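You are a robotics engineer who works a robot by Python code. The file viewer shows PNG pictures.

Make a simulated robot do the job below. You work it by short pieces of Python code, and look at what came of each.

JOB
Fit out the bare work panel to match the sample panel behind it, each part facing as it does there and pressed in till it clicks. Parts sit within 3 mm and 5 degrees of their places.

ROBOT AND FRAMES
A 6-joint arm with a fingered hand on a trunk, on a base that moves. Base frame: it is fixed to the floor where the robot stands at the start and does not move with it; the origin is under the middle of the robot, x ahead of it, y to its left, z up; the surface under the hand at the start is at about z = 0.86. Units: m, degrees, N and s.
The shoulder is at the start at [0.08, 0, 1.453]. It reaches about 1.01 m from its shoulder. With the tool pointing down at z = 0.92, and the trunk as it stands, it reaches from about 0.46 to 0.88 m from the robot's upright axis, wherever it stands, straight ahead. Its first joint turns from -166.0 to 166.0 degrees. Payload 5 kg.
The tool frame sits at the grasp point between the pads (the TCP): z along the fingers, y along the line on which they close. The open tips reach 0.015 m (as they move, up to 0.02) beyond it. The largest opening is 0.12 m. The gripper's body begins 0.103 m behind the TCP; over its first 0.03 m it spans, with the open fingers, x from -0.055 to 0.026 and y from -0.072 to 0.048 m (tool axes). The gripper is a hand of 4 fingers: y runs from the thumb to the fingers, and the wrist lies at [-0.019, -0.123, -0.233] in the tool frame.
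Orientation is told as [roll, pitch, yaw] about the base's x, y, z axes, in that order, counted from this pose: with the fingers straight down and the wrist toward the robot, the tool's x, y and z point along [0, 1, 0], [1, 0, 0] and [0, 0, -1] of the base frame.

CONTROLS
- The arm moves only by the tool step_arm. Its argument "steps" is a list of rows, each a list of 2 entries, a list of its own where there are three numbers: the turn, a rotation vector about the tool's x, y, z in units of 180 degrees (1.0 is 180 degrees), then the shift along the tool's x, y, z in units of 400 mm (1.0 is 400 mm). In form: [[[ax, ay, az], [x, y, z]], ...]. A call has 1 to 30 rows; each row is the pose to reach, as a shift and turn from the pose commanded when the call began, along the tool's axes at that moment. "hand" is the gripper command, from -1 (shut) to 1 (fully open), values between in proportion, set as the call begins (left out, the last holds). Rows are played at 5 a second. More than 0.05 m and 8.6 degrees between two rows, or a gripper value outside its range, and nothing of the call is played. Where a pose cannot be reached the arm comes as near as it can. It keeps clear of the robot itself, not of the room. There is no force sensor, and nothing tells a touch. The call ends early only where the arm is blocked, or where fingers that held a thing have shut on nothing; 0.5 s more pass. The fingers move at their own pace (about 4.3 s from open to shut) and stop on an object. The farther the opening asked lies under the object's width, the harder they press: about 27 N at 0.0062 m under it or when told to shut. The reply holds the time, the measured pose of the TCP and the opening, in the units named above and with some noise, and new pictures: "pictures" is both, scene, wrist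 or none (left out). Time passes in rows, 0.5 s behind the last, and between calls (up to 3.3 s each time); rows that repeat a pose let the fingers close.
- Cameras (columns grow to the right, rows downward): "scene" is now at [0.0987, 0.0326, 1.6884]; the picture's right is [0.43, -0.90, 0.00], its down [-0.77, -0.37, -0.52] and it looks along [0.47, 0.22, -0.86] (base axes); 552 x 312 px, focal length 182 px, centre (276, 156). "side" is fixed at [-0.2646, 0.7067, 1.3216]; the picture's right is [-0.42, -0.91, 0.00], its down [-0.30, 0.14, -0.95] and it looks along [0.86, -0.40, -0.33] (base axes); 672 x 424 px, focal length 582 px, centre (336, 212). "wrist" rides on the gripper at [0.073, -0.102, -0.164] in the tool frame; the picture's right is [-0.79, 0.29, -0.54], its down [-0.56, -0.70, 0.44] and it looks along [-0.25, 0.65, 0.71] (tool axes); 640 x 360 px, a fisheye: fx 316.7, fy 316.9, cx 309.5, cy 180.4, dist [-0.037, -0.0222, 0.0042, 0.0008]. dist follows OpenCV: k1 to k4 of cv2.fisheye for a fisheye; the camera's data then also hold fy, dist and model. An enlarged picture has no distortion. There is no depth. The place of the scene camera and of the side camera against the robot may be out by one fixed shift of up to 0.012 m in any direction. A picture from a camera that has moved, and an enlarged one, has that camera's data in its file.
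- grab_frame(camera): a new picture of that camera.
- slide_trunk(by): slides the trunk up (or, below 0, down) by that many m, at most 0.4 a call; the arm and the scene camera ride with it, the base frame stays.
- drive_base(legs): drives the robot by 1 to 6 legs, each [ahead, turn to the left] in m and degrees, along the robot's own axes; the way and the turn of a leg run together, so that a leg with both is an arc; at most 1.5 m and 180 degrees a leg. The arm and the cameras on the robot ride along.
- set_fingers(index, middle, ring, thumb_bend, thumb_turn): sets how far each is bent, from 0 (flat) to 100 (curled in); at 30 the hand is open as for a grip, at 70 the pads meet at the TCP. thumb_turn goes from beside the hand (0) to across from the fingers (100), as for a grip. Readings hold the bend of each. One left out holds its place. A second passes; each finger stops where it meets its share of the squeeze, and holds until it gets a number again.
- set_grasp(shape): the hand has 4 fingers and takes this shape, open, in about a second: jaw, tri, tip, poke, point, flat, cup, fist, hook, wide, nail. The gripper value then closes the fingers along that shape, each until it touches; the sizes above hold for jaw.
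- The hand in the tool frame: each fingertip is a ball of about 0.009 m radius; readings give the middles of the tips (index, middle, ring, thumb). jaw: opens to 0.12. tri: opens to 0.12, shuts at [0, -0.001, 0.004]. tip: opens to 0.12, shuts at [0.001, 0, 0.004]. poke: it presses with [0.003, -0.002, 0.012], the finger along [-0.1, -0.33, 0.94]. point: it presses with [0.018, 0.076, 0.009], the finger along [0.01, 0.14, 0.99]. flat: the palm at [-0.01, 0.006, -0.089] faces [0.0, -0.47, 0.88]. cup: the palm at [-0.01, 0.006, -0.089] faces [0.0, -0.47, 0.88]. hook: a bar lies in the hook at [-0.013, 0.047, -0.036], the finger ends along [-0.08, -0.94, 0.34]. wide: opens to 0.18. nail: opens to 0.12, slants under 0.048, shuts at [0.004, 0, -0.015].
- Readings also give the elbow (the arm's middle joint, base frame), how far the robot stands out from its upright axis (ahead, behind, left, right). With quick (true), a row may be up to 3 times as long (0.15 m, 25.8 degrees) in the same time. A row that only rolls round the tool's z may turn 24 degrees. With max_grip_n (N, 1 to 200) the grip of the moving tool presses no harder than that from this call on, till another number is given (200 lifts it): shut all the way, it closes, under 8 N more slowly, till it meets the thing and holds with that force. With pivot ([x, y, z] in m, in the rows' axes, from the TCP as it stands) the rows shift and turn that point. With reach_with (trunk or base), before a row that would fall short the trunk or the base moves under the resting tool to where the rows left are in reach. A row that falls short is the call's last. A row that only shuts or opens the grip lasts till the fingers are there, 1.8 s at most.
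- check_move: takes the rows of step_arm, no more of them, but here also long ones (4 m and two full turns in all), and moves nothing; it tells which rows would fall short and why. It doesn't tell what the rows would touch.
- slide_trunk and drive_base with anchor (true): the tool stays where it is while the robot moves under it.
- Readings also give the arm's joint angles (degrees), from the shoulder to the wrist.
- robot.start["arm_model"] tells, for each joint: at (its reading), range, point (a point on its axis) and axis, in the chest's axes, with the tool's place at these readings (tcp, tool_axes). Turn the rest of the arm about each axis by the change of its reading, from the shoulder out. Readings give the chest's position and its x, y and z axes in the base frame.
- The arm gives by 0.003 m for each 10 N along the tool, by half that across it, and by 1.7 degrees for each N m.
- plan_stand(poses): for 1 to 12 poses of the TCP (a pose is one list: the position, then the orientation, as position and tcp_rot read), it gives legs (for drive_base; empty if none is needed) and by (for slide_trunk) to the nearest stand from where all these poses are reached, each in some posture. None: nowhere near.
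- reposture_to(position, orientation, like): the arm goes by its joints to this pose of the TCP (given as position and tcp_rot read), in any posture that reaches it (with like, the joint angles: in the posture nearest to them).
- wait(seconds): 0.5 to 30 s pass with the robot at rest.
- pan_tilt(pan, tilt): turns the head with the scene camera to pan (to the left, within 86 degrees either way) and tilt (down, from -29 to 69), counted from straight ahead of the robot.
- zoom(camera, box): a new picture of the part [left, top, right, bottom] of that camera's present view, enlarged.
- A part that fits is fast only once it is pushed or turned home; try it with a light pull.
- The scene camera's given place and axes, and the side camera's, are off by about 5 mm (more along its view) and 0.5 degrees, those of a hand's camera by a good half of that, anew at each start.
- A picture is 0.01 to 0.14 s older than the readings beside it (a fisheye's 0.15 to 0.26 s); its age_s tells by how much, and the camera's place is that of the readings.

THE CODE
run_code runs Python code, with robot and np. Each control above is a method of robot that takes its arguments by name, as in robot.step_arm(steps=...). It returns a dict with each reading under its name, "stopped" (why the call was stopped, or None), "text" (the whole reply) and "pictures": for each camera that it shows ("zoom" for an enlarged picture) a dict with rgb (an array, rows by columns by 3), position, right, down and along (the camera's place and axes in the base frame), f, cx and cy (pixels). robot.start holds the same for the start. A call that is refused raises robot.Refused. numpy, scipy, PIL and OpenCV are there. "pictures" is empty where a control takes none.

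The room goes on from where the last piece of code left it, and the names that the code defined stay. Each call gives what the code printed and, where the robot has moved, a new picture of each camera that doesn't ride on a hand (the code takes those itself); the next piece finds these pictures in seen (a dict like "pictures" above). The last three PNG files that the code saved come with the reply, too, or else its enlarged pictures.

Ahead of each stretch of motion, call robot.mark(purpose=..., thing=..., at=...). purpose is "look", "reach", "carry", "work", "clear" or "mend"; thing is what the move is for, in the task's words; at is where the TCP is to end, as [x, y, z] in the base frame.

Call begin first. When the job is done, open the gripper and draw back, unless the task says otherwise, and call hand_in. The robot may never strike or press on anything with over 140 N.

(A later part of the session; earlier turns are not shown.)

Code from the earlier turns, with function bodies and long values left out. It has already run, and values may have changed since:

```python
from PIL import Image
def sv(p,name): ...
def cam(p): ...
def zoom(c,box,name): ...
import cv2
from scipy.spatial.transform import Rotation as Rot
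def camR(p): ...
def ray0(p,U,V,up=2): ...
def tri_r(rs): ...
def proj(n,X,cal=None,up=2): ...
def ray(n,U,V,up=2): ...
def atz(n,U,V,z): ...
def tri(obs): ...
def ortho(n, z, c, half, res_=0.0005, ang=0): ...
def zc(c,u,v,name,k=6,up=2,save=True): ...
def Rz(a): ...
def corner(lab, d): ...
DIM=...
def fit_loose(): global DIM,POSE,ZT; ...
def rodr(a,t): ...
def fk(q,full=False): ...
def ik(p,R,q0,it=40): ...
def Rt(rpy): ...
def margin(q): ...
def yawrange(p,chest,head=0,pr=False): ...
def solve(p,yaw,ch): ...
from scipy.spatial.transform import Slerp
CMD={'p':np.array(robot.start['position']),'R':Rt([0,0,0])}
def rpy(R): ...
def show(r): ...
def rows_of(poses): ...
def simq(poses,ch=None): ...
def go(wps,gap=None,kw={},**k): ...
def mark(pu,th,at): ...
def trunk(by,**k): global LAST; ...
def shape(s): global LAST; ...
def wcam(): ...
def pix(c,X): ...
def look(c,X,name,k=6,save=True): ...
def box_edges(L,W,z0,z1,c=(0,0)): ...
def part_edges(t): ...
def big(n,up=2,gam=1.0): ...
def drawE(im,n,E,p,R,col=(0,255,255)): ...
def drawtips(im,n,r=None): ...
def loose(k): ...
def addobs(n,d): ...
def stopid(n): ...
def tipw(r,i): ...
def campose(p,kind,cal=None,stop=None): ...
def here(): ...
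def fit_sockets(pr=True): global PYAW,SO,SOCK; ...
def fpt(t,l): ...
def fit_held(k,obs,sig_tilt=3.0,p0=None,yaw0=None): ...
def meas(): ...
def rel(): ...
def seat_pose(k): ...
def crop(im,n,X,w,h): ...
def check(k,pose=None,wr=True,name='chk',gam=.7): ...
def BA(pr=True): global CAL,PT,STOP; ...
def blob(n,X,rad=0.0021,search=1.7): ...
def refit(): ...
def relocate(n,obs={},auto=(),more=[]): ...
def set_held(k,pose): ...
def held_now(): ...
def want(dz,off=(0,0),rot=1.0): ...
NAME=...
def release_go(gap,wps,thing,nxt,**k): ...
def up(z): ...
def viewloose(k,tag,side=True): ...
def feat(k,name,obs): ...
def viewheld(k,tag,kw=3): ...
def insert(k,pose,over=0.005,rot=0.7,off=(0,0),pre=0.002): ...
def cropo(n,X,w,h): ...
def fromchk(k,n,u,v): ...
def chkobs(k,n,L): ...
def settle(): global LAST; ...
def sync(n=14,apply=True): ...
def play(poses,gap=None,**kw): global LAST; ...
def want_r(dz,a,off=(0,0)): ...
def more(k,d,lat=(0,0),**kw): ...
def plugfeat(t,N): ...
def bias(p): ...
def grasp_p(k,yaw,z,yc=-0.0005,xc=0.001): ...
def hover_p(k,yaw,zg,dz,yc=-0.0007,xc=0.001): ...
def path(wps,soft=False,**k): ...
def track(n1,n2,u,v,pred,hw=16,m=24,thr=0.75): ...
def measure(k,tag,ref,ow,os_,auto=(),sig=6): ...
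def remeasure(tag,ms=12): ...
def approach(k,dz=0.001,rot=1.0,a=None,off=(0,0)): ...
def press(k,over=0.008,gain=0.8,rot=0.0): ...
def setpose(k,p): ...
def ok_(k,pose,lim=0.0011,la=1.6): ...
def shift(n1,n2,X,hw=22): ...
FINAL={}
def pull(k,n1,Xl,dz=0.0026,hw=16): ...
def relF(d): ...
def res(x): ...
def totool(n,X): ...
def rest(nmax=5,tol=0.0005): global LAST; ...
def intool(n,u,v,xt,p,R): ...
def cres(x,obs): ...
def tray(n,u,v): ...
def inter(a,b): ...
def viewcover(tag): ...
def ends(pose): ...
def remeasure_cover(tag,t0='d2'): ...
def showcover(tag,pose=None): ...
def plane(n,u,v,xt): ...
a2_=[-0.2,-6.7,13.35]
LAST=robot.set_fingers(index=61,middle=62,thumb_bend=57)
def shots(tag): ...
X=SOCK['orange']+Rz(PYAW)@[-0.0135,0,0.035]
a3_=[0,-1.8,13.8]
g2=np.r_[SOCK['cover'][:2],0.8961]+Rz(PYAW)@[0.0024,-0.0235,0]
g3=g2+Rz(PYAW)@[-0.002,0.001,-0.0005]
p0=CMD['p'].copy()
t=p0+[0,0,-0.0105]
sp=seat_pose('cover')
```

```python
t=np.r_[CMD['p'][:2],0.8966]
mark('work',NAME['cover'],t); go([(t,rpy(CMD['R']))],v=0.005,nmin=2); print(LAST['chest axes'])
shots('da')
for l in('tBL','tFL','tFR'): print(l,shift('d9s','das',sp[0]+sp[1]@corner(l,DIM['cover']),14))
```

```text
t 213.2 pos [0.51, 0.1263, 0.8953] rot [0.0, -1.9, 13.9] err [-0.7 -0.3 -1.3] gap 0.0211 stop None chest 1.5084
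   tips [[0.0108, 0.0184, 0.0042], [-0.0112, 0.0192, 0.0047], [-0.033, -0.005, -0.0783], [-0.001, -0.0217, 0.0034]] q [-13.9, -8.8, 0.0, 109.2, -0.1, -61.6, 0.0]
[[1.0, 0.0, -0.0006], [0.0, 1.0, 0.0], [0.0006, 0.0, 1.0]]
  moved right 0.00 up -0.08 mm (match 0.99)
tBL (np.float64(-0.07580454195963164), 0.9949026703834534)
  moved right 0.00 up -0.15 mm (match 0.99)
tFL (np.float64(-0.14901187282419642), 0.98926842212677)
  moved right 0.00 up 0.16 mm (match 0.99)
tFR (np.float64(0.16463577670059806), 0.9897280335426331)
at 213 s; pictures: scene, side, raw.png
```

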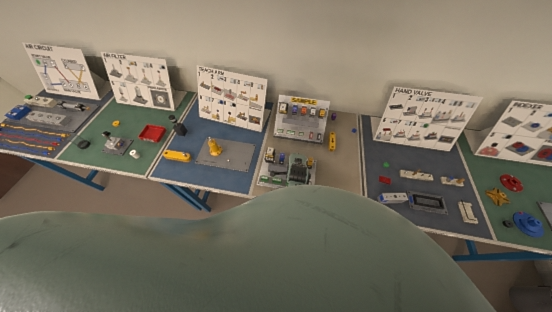

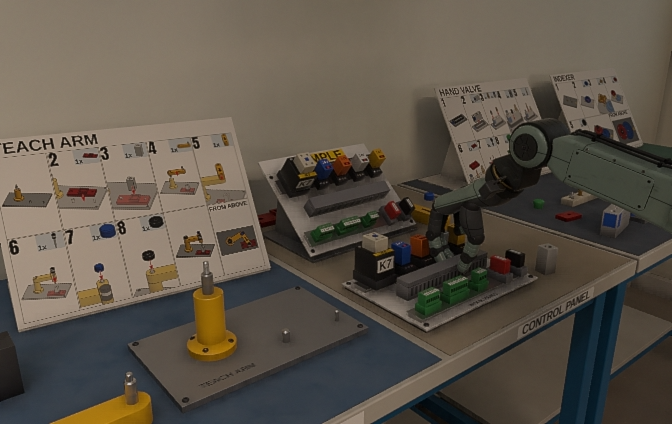

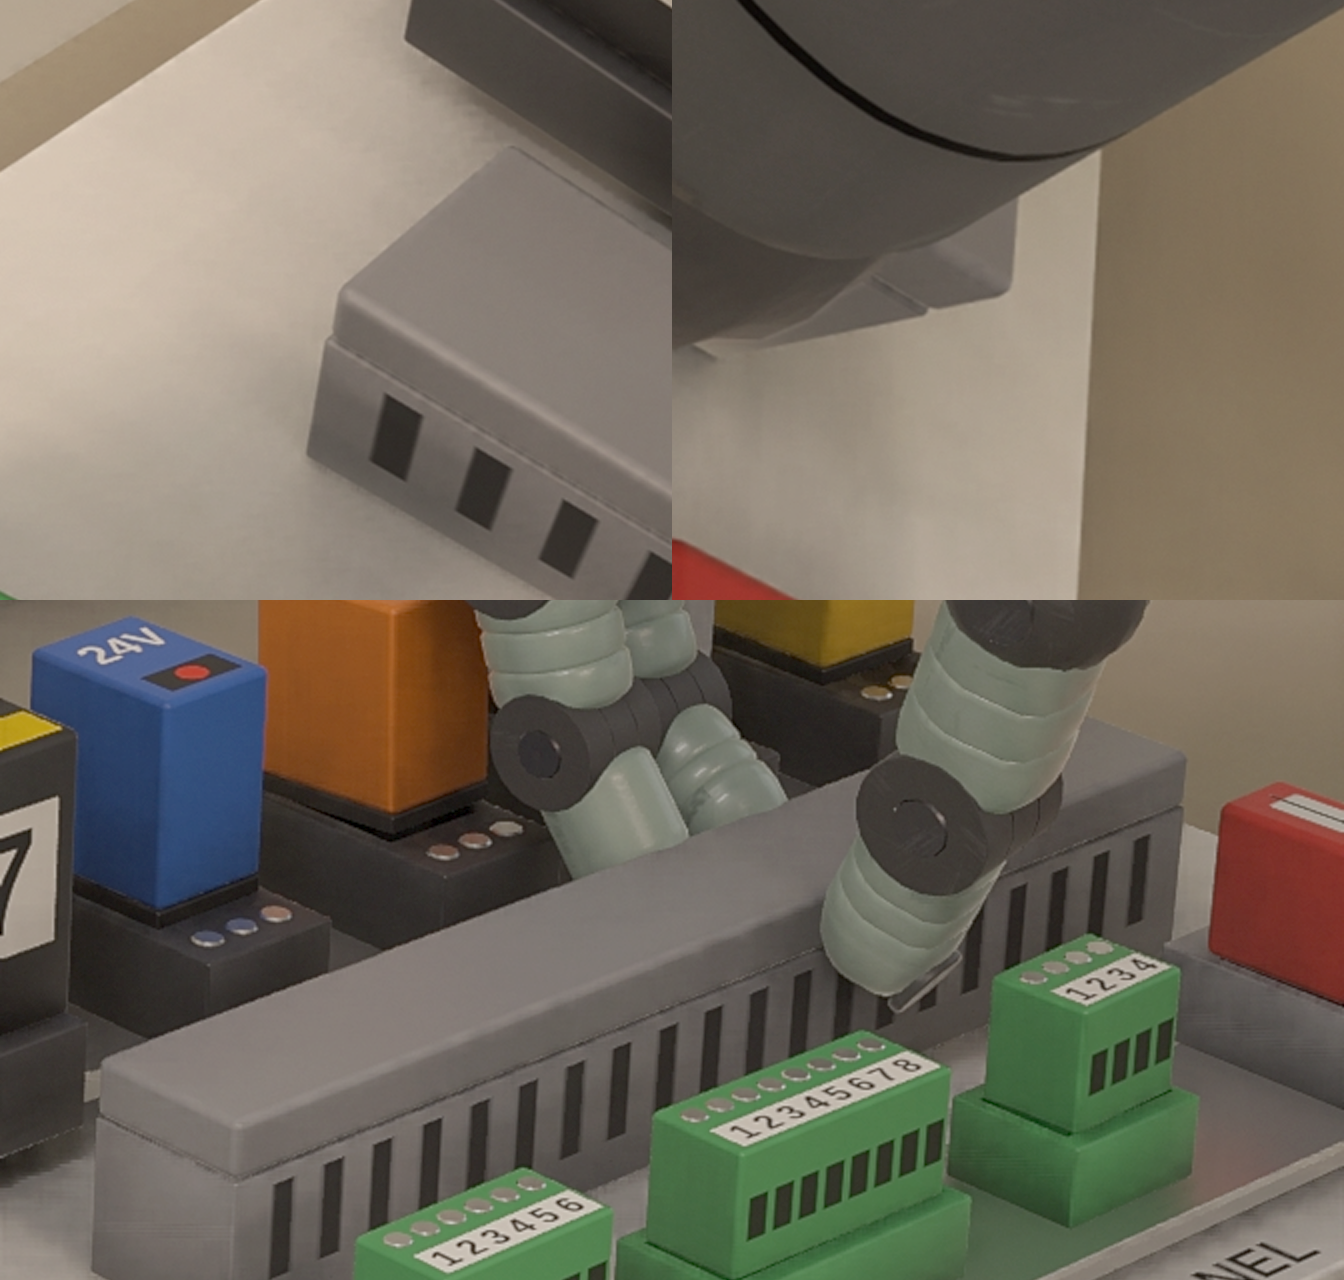

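```python
FINAL['cover']=('da',None)
oo=[('e4s',l,*uv) for l,uv in {'tBL':(481,378),'led':(636,394),'tFL':(613,423),'gFL':(609,632),'gFR':(709,596),'tBR':(578,347)}.items()]+[('d7f','gFL',569,204),('d7f','rFL',723,75),('d7f','rBL',742,47)]
relocate('d7f',{'s1f':(304,96),'s2f':(594,292),'g4d4':(496,1055)})
op=fit_held('orange',oo,sig_tilt=6)
t=np.r_[CMD['p'][:2],0.948]
mark('clear',NAME['cover'],t); play([(CMD['p']-[0,0,0.0015],CMD['R'])],gap=0.033); print(LAST['chest axes'],LAST['finger_gap'])
if LAST['finger_gap']>0.030:
    ho=np.r_[SOCK['orange'][:2],0.952]-bias(SOCK['orange'])+Rz(PYAW)@[0.003,-0.001,0]
    mark('mend',NAME['orange'],ho)
    go([(t,rpy(CMD['R'])),(ho,[0,2.5,PYAW])],v=0.022,blend=0.012)
    shape('tip')
    look('wrist',SOCK['orange']+[0,0,.02],'f0w',k=3,save=False); look('side',X,'f0s',save=False)
    for n in('f0w','f0s'): Image.fromarray(big(n,gam=.7)).save(n+'.png')
```

```text
reloc d7f ['s1f', 's2f', 'g4d4'] [0.4  0.32 1.78] [ 0.4 -0.3 -0.7  0.8  0.2 -0.2]
orange foot vs socket (back,left,up) mm [ 0.8  -0.75 -6.56] rot [-0.03  2.78  0.02] sd [0.38 0.4  0.23 0.44 0.44 0.66]
   res [-1  1  0 -1 -2  0  1 -3 -1 -3  2  0 -1 -1  2  4 -8  4]
t 213.9 pos [0.5107, 0.1267, 0.8959] rot [0.0, -1.9, 13.8] err [-0.   0.1  0.8] gap 0.0246 stop None chest 1.5087
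   tips [[0.011, 0.0195, 0.0056], [-0.0112, 0.0205, 0.0042], [-0.033, -0.005, -0.0783], [-0.0013, -0.0233, 0.003]] q [-13.8, -8.7, 0.0, 109.2, 0.0, -61.7, 0.0]
[[1.0, 0.0, -0.0002], [0.0, 1.0, 0.0], [0.0002, 0.0, 1.0]] 0.0246
at 214 s; pictures: scene, side
```

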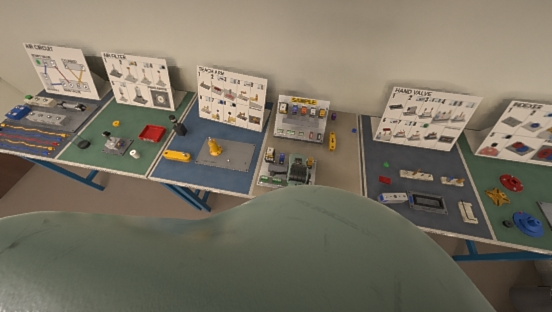

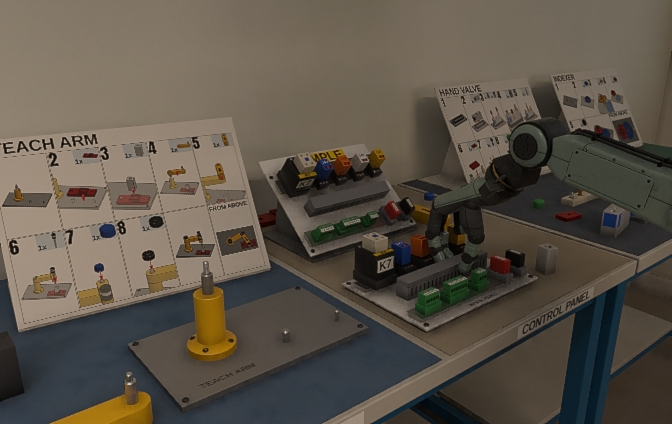

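```python
LAST=robot.wait(seconds=0.6); show(LAST); print(LAST['chest axes'],LAST['finger_gap'])
if LAST['finger_gap']>0.030:
    ho=np.r_[SOCK['orange'][:2],0.952]-bias(SOCK['orange'])+Rz(PYAW)@[0.003,-0.001,0]
    mark('mend',NAME['orange'],ho)
    go([(t,rpy(CMD['R'])),(ho,[0,2.5,PYAW])],v=0.022,blend=0.012)
    shape('tip')
look('wrist',SOCK['orange']+[0,0,.02],'f0w',k=3,save=False); look('side',X,'f0s',save=False)
for n in('f0w','f0s'): Image.fromarray(big(n,gam=.7)).save(n+'.png')
```

```text
t 214.6 pos [0.5104, 0.1266, 0.8961] rot [0.0, -1.9, 13.9] err [-0.3  0.   1. ] gap 0.0349 stop None chest 1.5079
   tips [[0.0109, 0.0239, 0.0043], [-0.0113, 0.0249, 0.0038], [-0.033, -0.0067, -0.0714], [-0.0003, -0.029, 0.0038]] q [-13.8, -8.7, 0.0, 109.3, 0.0, -61.7, 0.0]
[[1.0, 0.0, -0.0001], [0.0, 1.0, 0.0], [0.0001, 0.0, 1.0]] 0.0349
t 216.7 pos [0.573, 0.1573, 0.9535] rot [-0.2, 2.3, 14.3] err [-0.4 -0.2  1.4] gap 0.035 stop None chest 1.5079
   tips [[0.0115, 0.0251, 0.0039], [-0.0113, 0.0249, 0.0038], [-0.0325, -0.0074, -0.0658], [0.0003, -0.0265, 0.0028]] q [-16.0, 4.7, 0.0, 106.1, -1.2, -76.2, 1.6]
t 217.6 pos [0.573, 0.1571, 0.9535] rot [-0.2, 2.2, 14.3] err [-0.4 -0.4  1.4] gap 0.1089 stop None chest 1.5079
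   tips [[0.0009, 0.0676, 0.0037], [-0.0109, -0.0051, -0.0529], [-0.0325, -0.0074, -0.0658], [-0.0004, -0.0687, 0.0028]] q [-16.0, 4.6, 0.0, 106.2, -1.2, -76.1, 1.6]
[31.0, 92.0, 95.0, 34.0, 99.0]
at 218 s; pictures: scene, side, f0w.png, f0s.png
```

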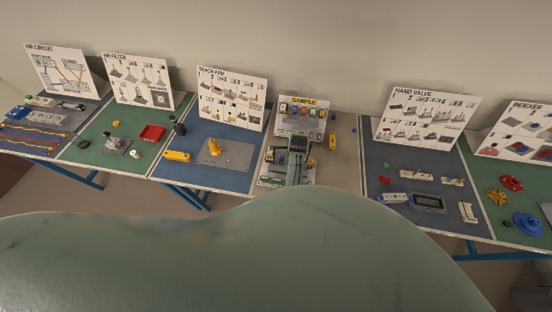

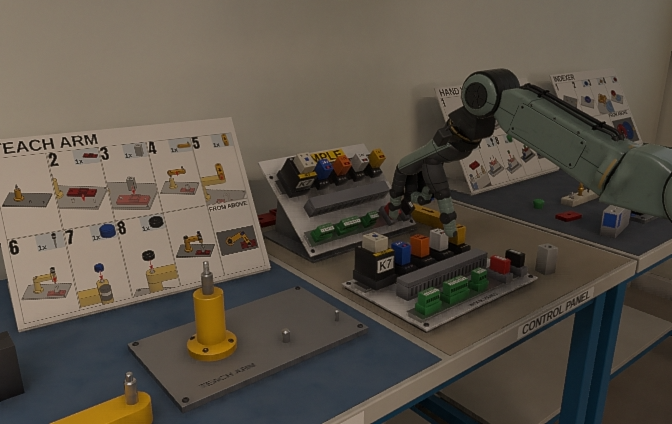

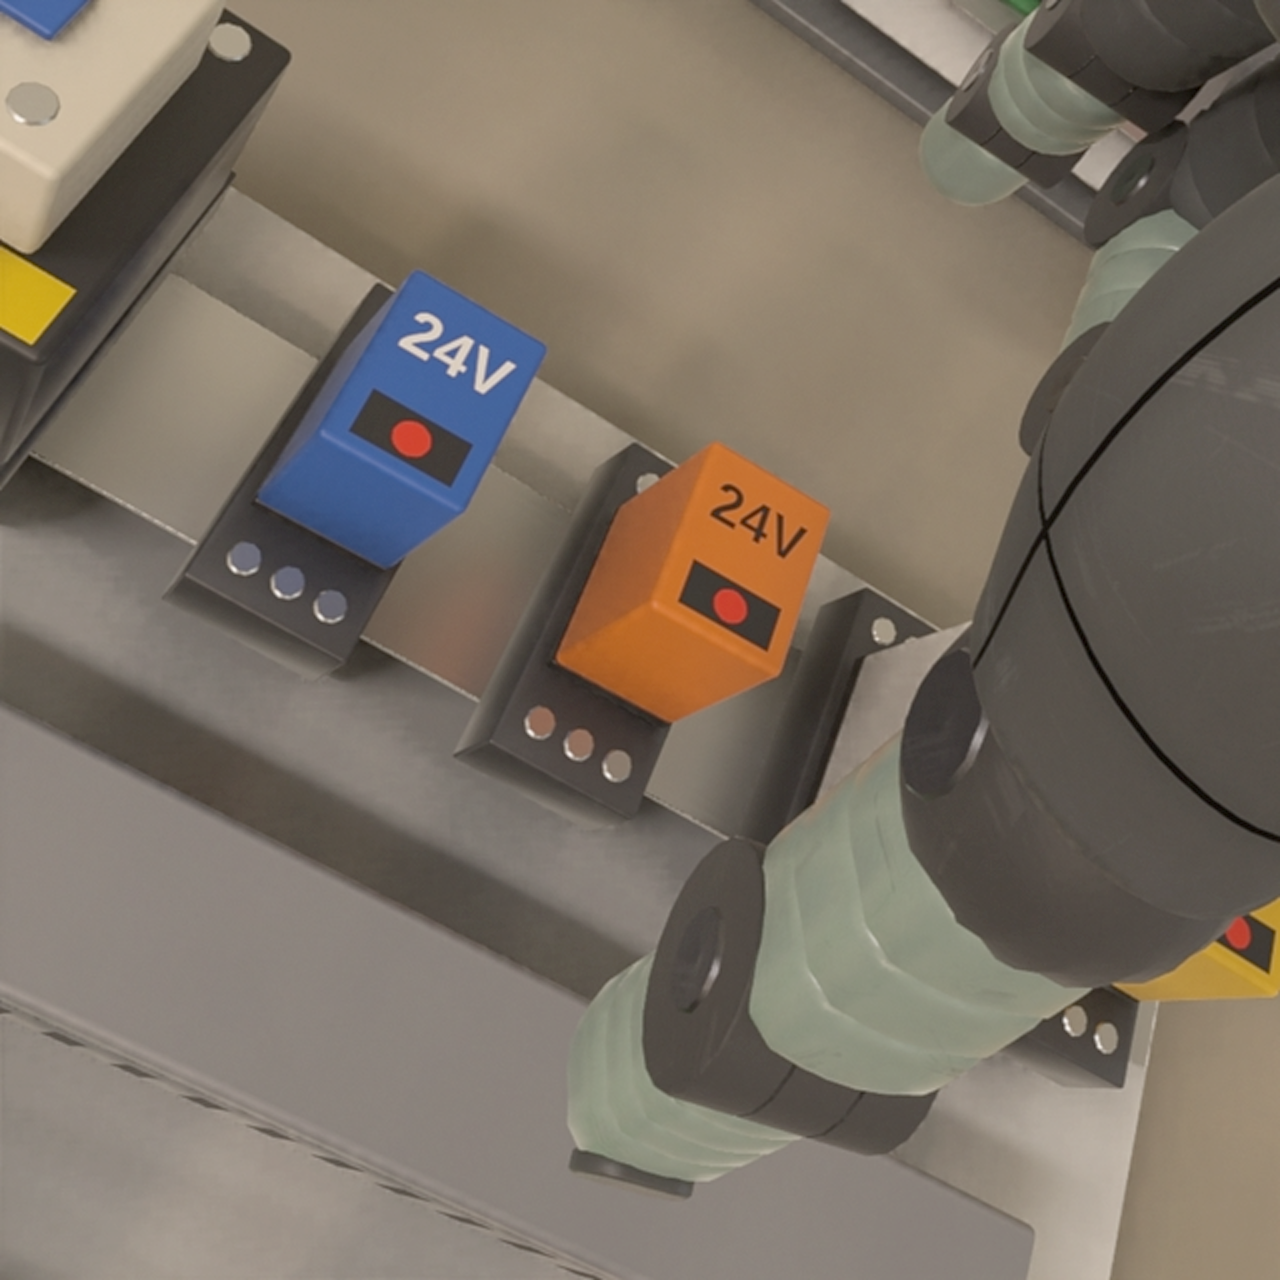

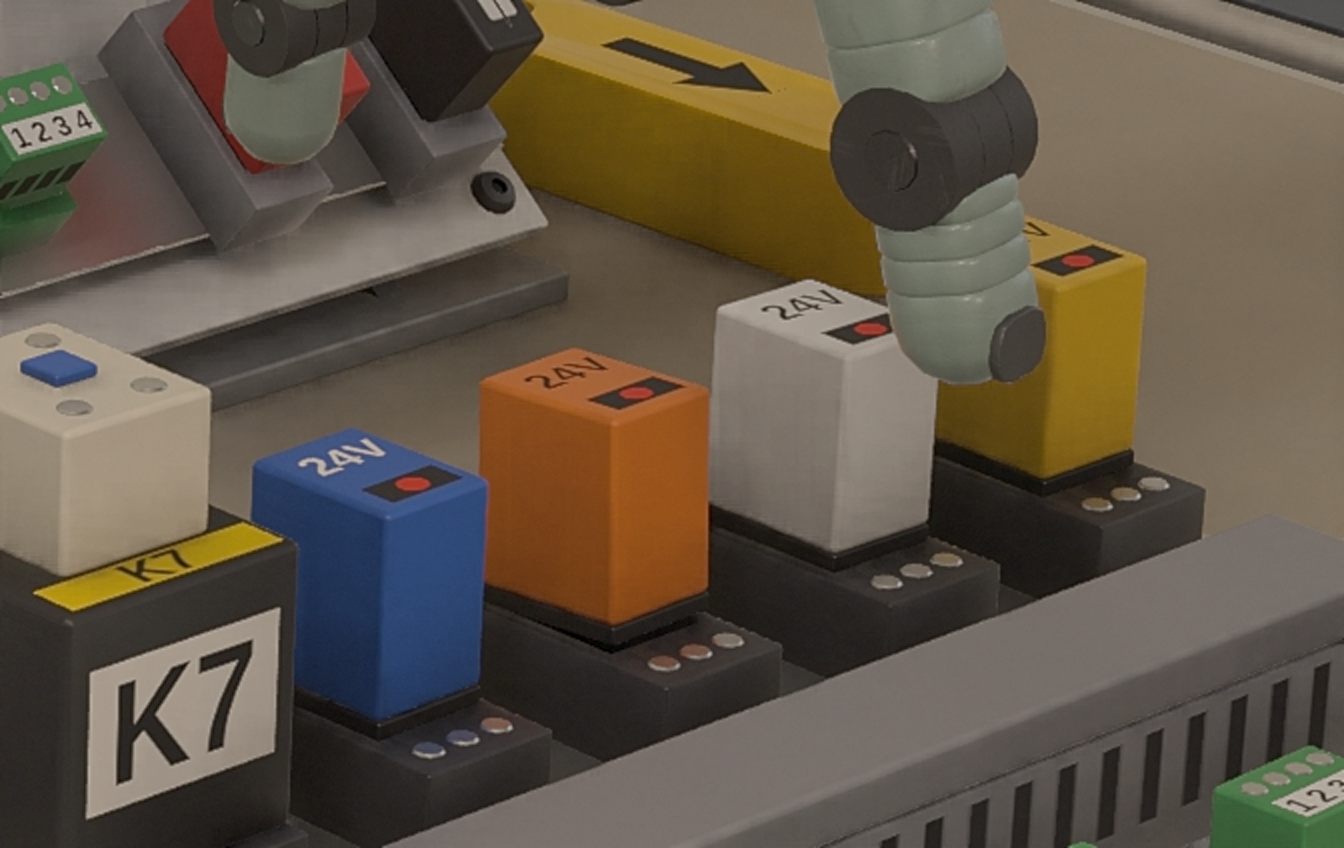

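```python
for k in('blue','white','yellow'):
    s_=seat_pose(k)
    for l in('led','gFL','tFL'):
        P_=s_[0]+s_[1]@fpt('relay',l)
        try: print(k,l,end=' '); shift('e0s' if k!='yellow' else FINAL['white'][0]+'s','f0s',P_,10)
        except Exception as e: print(e)
s_=seat_pose('white')
for Xl in([.004,0,.043],fpt('relay','tBL'),fpt('relay','gFL')): shift(FINAL['white'][0]+'s','f0s',s_[0]+s_[1]@np.array(Xl),12)
a=big('e0s',gam=.6); b=big('f0s',gam=.6)
im=np.hstack([a[260:620,700:980],b[260:620,700:980]]); Image.fromarray(cv2.resize(im,None,fx=2.4,fy=2.4,interpolation=cv2.INTER_CUBIC)).save('v.png')
relocate('f0w',{'s1f':(287,582),'s2f':(578,745),'s4f':(1074,1021),'SkyBR':(76,292)})
op=fit_held('orange',[('f0s',l,*uv) for l,uv in {'tBL':(481,378),'led':(636,394),'tFL':(613,423),'gFL':(609,632),'gFR':(709,596),'tBR':(578,347),'tFR':(710,388)}.items()]+[('f0w',l,*uv) for l,uv in {'led':(730,605),'rBL':(694,560),'rBR':(782,609),'rFR':(769,650),'rFL':(678,601),'tBL':(716,440),'tBR':(832,510),'gFL':(555,661)}.items()],sig_tilt=6)
bp=fit_held('blue',[('f0s',l,*uv) for l,uv in {'tBL':(253,463),'led':(412,484),'tFL':(387,518),'gFL':(376,725),'tBR':(351,427),'tFR':(488,479)}.items()]+[('f0w',l,*uv) for l,uv in {'led':(411,438),'rBL':(374,389),'rBR':(473,445),'rFR':(450,488),'rFL':(349,431),'tBL':(415,267),'tBR':(548,345),'gFL':(255,500)}.items()],sig_tilt=6)
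```

```text
blue led   moved right 0.00 up -0.00 mm (match 1.00)
blue gFL   moved right 0.00 up -0.00 mm (match 0.98)
blue tFL   moved right 0.08 up -0.00 mm (match 0.96)
white led   moved right 0.33 up -0.00 mm (match 0.98)
white gFL   moved right 1.93 up 4.61 mm (match 0.23)
white tFL   moved right 0.16 up -0.08 mm (match 0.84)
yellow led   moved right -0.02 up 0.03 mm (match 0.53)
yellow gFL   moved right -0.27 up 0.03 mm (match 0.96)
yellow tFL   moved right -4.64 up -1.48 mm (match 0.66)
  moved right 0.40 up 0.20 mm (match 0.94)
  moved right 0.40 up 0.62 mm (match 0.66)
  moved right 0.07 up 0.20 mm (match 0.99)
reloc f0w ['s1f', 's2f', 's4f', 'SkyBR'] [0.68 0.6  0.56] [ 1.1  1.9  0.5  0.2 -0.6 -0.9 -0.7 -0.7]
orange foot vs socket (back,left,up) mm [ 0.67 -0.33 -6.43] rot [-0.12  2.69  1.32] sd [0.28 0.29 0.16 0.38 0.36 0.42]
   res [-3  3 -1  0 -1  0  2 -3 -2 -4 -2  0 -1  1  1  1  1  1 -1  1 -2  1  1  0  0  1  1  2  0 -1]
blue foot vs socket (back,left,up) mm [ 0.63  0.29 -7.01] rot [ 0.16 -0.59  2.37] sd [0.25 0.26 0.13 0.35 0.33 0.38]
   res [-3 -1 -1  0 -1 -1  1  0  1  0 -1  1  1  1 -1  1 -1  0  1 -1  1  1 -2  2  0  2  0 -1]
at 218 s; pictures: v.png
```

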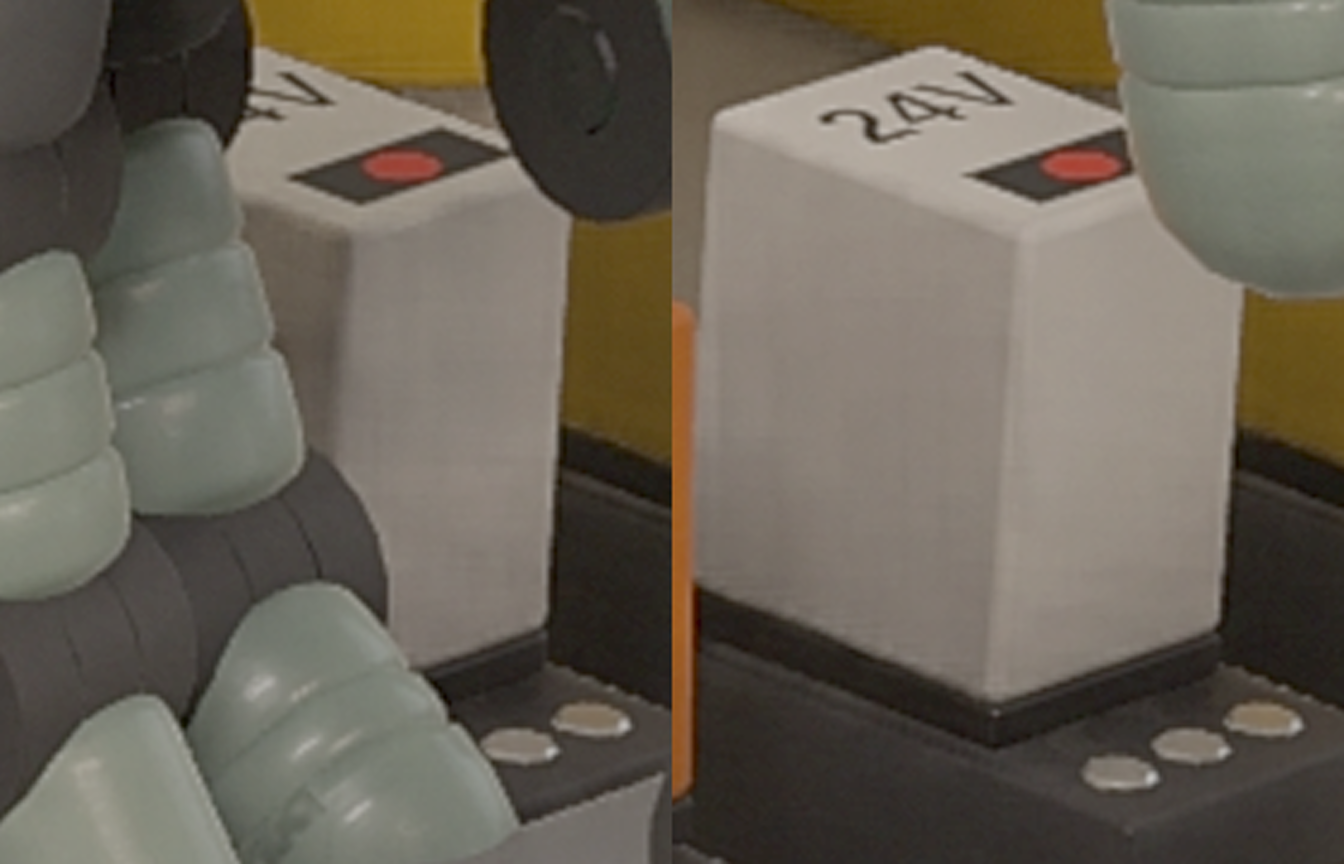

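```python
ao=[0,2.7,PYAW+0.5]
g=op[0]+op[1]@[0,0,0.0335]+[-0.0008,0.0001,0]; print(g, CMD['p'])
mark('mend',NAME['orange'],g)
p0=CMD['p'].copy(); sl=Slerp([0,1],Rot.from_matrix([CMD['R'],Rt(ao)]))
fs=(1-np.cos(np.linspace(0,np.pi,12)[1:]))/2
play([(p0+(g-p0)*f,sl(f).as_matrix()) for f in fs],gap=0.038)
play(here(),gap=0); print(rest(4), LAST['chest axes'])
n0=check('orange')
```

```text
[0.5722 0.1574 0.913 ] [0.5734 0.1575 0.9521]
t 222.4 pos [0.5725, 0.1576, 0.9139] rot [0.1, 2.4, 14.8] err [0.3 0.2 0.9] gap 0.0366 stop None chest 1.5079
   tips [[0.0004, 0.0286, 0.0049], [-0.0104, -0.0039, -0.0548], [-0.0323, -0.0082, -0.0652], [-0.0005, -0.0288, 0.0031]] q [-15.7, 3.7, 0.0, 100.7, -0.5, -69.8, 1.1]
t 223.9 pos [0.5715, 0.1588, 0.9132] rot [0.0, 2.6, 14.8] err [-0.7  1.4  0.2] gap 0.0227 stop None chest 1.5091
   tips [[0.0013, 0.0187, 0.004], [-0.0102, -0.005, -0.063], [-0.0336, -0.0083, -0.0725], [0.0002, -0.0223, 0.0026]] q [-15.8, 3.8, 0.0, 100.6, -0.6, -70.1, 1.0]
t 224.6 pos [0.5716, 0.1587, 0.9131] rot [0.1, 2.8, 15.0] err [-0.6  1.3  0.1] gap 0.0226 stop None chest 1.5091
   tips [[0.0013, 0.0187, 0.004], [-0.0109, -0.0028, -0.0694], [-0.033, -0.0059, -0.0772], [0.0002, -0.0223, 0.0026]] q [-15.7, 3.8, 0.0, 100.6, -0.4, -70.2, 0.8]
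t 225.3 pos [0.5716, 0.1587, 0.9131] rot [0.0, 2.8, 15.0] err [-0.6  1.3  0.1] gap 0.0226 stop None chest 1.5091
   tips [[0.0013, 0.0187, 0.004], [-0.0109, -0.0028, -0.0694], [-0.0331, -0.0053, -0.0782], [0.0002, -0.0223, 0.0026]] q [-15.7, 3.8, 0.0, 100.6, -0.4, -70.2, 0.8]
t 226.0 pos [0.5716, 0.1586, 0.9131] rot [0.0, 2.8, 14.9] err [-0.6  1.2  0.1] gap 0.0226 stop None chest 1.5091
   tips [[0.0018, 0.0182, 0.0042], [-0.0109, -0.0028, -0.0694], [-0.0331, -0.0053, -0.0782], [0.0002, -0.0223, 0.0026]] q [-15.7, 3.8, 0.0, 100.6, -0.4, -70.2, 0.8]
t 226.7 pos [0.5716, 0.1585, 0.9131] rot [0.0, 2.8, 14.9] err [-0.6  1.1  0.1] gap 0.0226 stop None chest 1.5091
   tips [[0.0018, 0.0182, 0.0042], [-0.0109, -0.0028, -0.0694], [-0.0331, -0.0053, -0.0782], [0.0002, -0.0223, 0.0026]] q [-15.7, 3.8, 0.0, 100.6, -0.4, -70.2, 0.9]
True [[1.0, 0.0, -0.0001], [0.0, 1.0, -0.0002], [0.0001, 0.0002, 1.0]]
at 227 s; pictures: scene, side, chk.png
```

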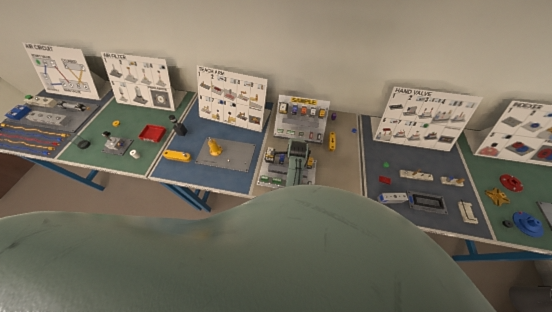

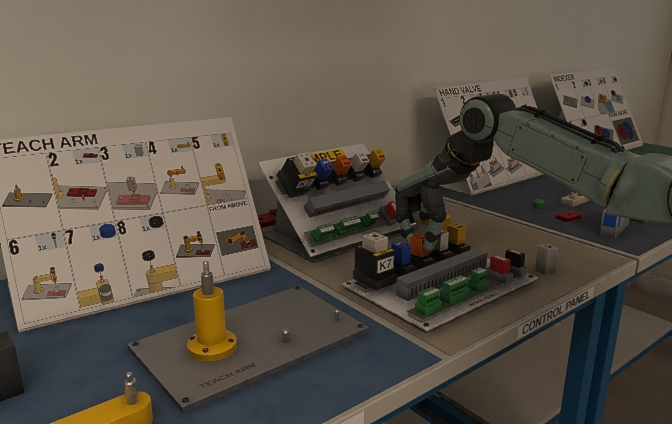

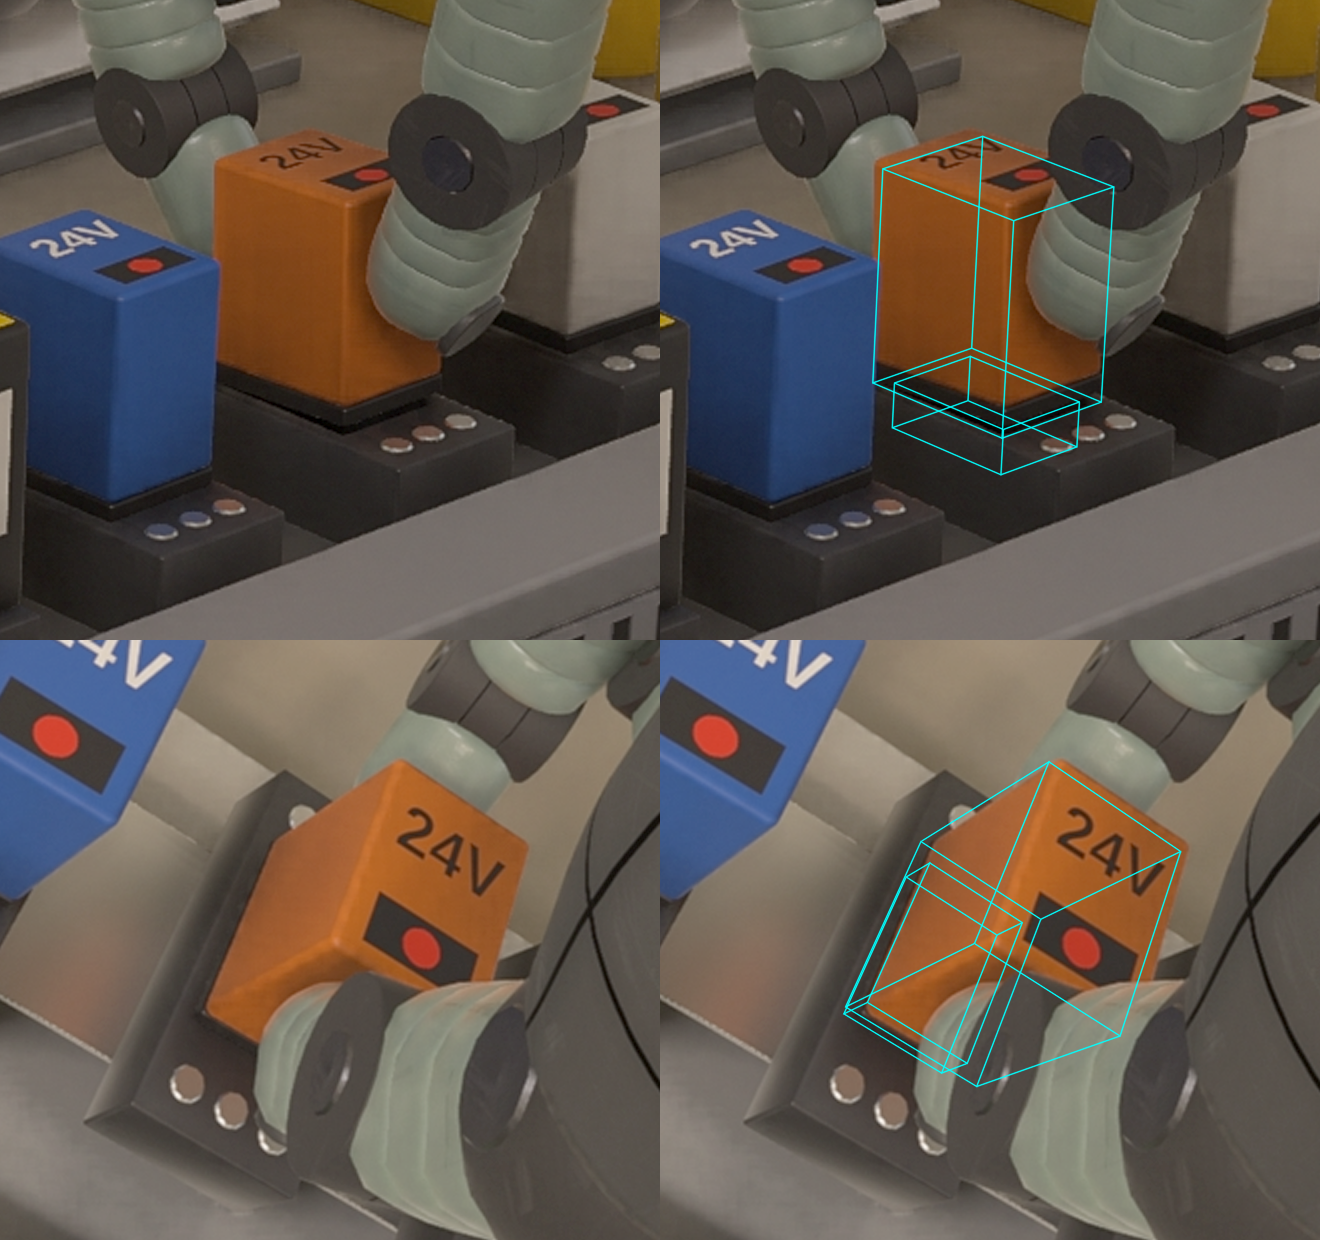

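```python
set_held('orange',op)
au=[0,-0.2,PYAW+0.3]; Ru=Rt(au)
wa=want_r(-0.0068,au,(0.0005,-0.0002)); wb=want_r(-0.0165,au,(0.0005,-0.0002)); print(wa[0]-CMD['p'])
p0=CMD['p'].copy(); sl=Slerp([0,1],Rot.from_matrix([CMD['R'],Ru]))
mark('mend',NAME['orange'],wb[0])
play([((p0+wa[0])/2,sl(0.5).as_matrix())]+[(wa[0]+(wb[0]-wa[0])*i/4,Ru) for i in range(5)]); print(LAST['chest axes'])
n1=check('orange')
s_=seat_pose('orange')
for Xl in([.004,0,.043],fpt('relay','tBL'),fpt('relay','gFL')): shift('b3s',n1+'s',s_[0]+s_[1]@np.array(Xl),12)
```

```text
[-0.0018 -0.0003 -0.0004]
t 228.1 pos [0.5715, 0.157, 0.9127] rot [0.3, -0.5, 14.9] err [ 1.2 -0.1  9.8] gap 0.0226 stop None chest 1.5089
   tips [[0.0018, 0.0182, 0.0042], [-0.0109, -0.0028, -0.0694], [-0.0331, -0.0053, -0.0782], [0.0005, -0.0209, 0.0027]] q [-15.6, 1.7, 0.0, 101.4, -0.2, -65.7, 0.8]
[[1.0, 0.0, 0.0013], [0.0, 1.0, 0.0003], [-0.0013, -0.0003, 1.0]]
  moved right -0.03 up 0.03 mm (match 0.93)
  moved right 0.13 up 0.36 mm (match 0.65)
  moved right -0.28 up -0.05 mm (match 0.99)
at 228 s; pictures: scene, side, chk.png
```

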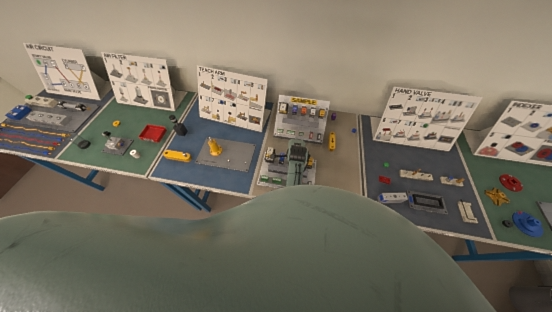

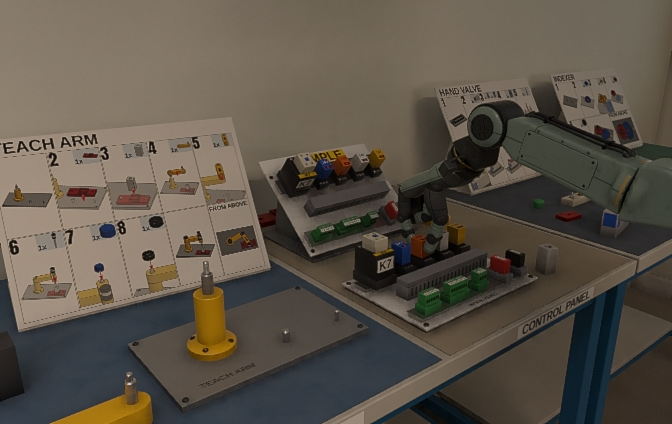

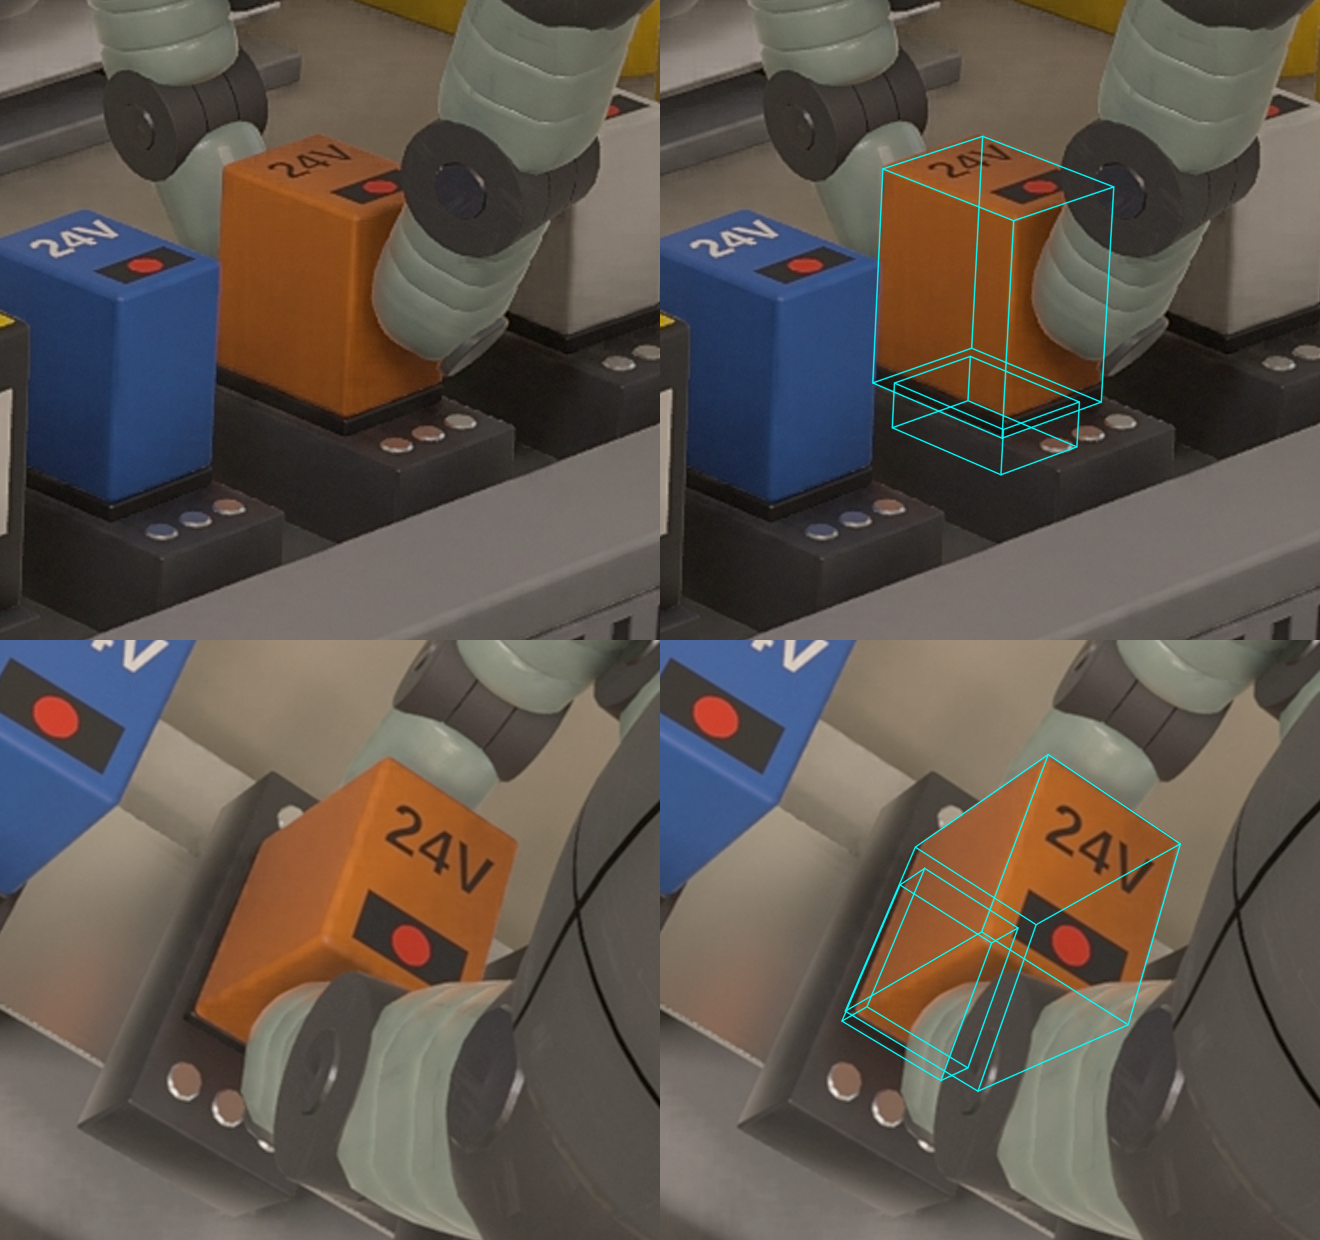

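```python
okp=pull('orange',n1,[.004,0,.043],dz=0.003); print(okp, LAST['chest axes'])
```

```text
t 229.2 pos [0.5702, 0.1566, 0.914] rot [0.2, 0.0, 15.0] err [-0.1 -0.5 -1. ] gap 0.0223 stop None chest 1.509
   tips [[0.0017, 0.0196, 0.0054], [-0.0109, -0.0028, -0.0694], [-0.0331, -0.0053, -0.0782], [0.0005, -0.0209, 0.0027]] q [-15.6, 1.8, 0.0, 102.0, -0.2, -66.7, 0.8]
chest tilt [1.0, 0.0, -0.0008]
  moved right 0.00 up -0.00 mm (match 1.00)
True [[1.0, 0.0, -0.0008], [0.0, 1.0, -0.0004], [0.0008, 0.0004, 1.0]]
at 229 s; pictures: scene, side, chk.png
```

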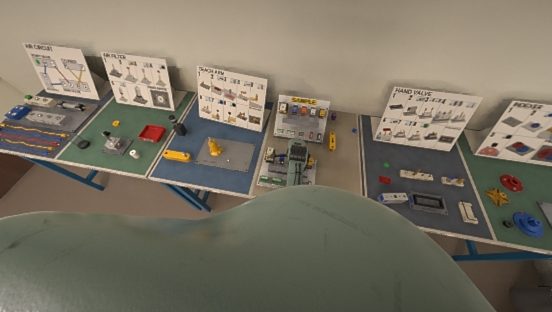

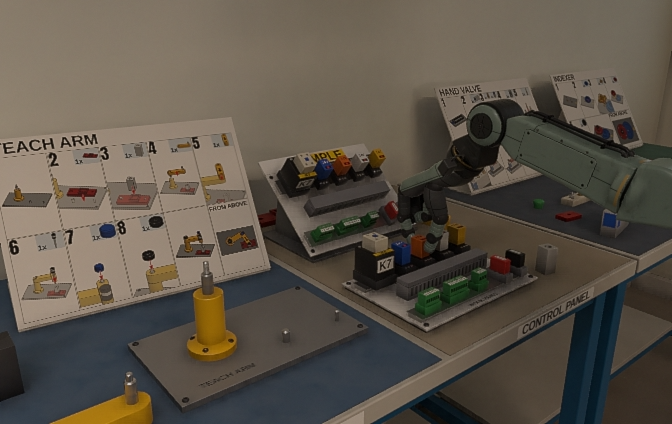

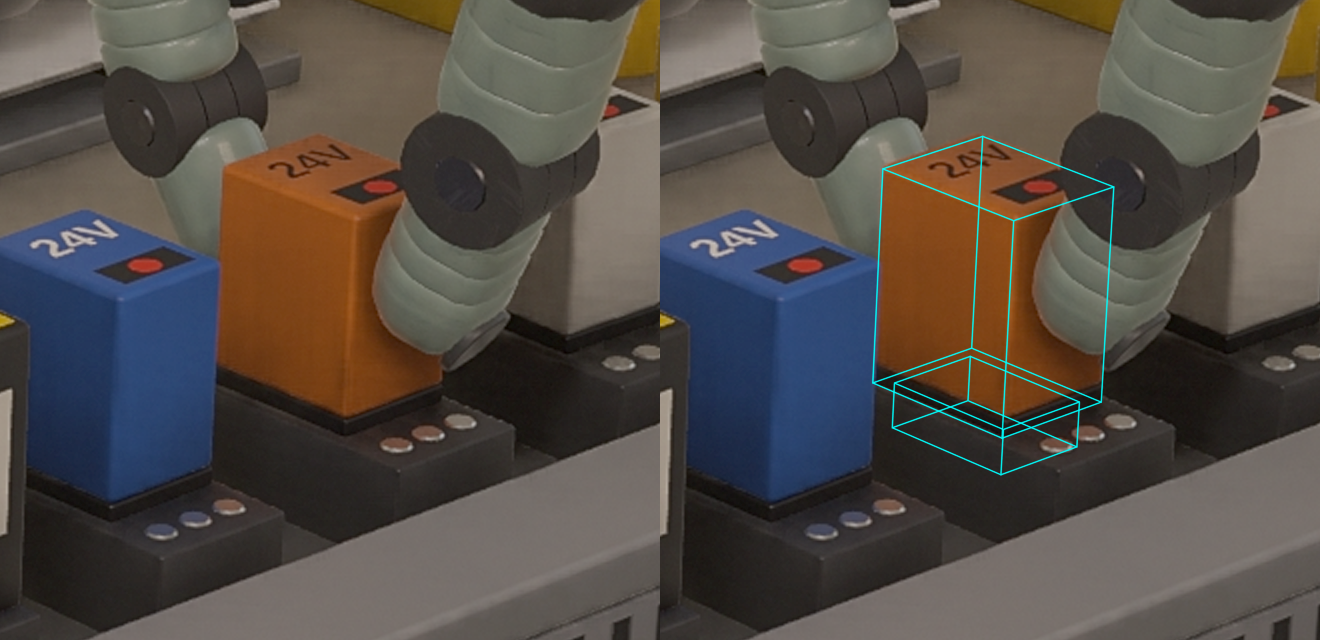

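```python
gw=np.r_[CMD['p'][:2],0.9125]+(SOCK['white']-SOCK['orange'])+Rz(PYAW)@[0.0003,-0.0003,0]; aw=[0,0,PYAW]
mark('clear',NAME['orange'],CMD['p']+[0,0,.01]); play(here(),gap=0.043)
if LAST['finger_gap']>0.039:
    mark('mend',NAME['white'],gw)
    go([((CMD['p']+gw)/2+[0,0,0.012],aw),(gw,aw)],v=0.018,blend=0.02,soft=True)
    play(here(),gap=0); print(LAST['chest axes'])
    n0=check('white')
    s_=seat_pose('orange'); shift(n1+'s',n0+'s',s_[0]+s_[1]@np.array([.004,0,.043]),14)
    s_=seat_pose('white'); shift('f0s',n0+'s',s_[0]+s_[1]@np.array([.004,0,.043]),14)
```

```text
t 230.9 pos [0.57, 0.1574, 0.915] rot [0.2, -0.1, 15.0] err [-0.3  0.3  0. ] gap 0.0438 stop None chest 1.5088
   tips [[0.0004, 0.031, 0.0046], [-0.0111, -0.0048, -0.0563], [-0.0333, -0.0084, -0.0658], [0.0002, -0.0317, 0.0032]] q [-15.6, 1.9, 0.0, 102.2, -0.2, -67.0, 0.8]
t 232.3 pos [0.5816, 0.1081, 0.9131] rot [0.3, -0.1, 14.5] err [-1.6 -0.3  0.6] gap 0.0438 stop None chest 1.5088
   tips [[0.0004, 0.031, 0.0046], [-0.0111, -0.0048, -0.0563], [-0.0333, -0.0085, -0.0646], [0.0002, -0.0317, 0.0032]] q [-8.4, 2.1, 0.0, 101.6, 4.2, -66.8, -6.3]
t 234.2 pos [0.5811, 0.1086, 0.913] rot [0.2, -0.1, 14.5] err [-2.1  0.2  0.5] gap 0.0216 stop None chest 1.5097
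   tips [[0.0009, 0.02, 0.0047], [-0.0123, -0.0035, -0.0642], [-0.0331, -0.0076, -0.0736], [-0.0001, -0.0199, 0.0028]] q [-8.5, 2.0, 0.0, 101.7, 4.1, -66.8, -6.1]
[[1.0, 0.0, 0.0002], [0.0, 1.0, -0.0005], [-0.0002, 0.0005, 1.0]]
  moved right -0.02 up 0.02 mm (match 0.93)
  moved right -0.32 up 0.22 mm (match 0.89)
at 234 s; pictures: scene, side, chk.png
```

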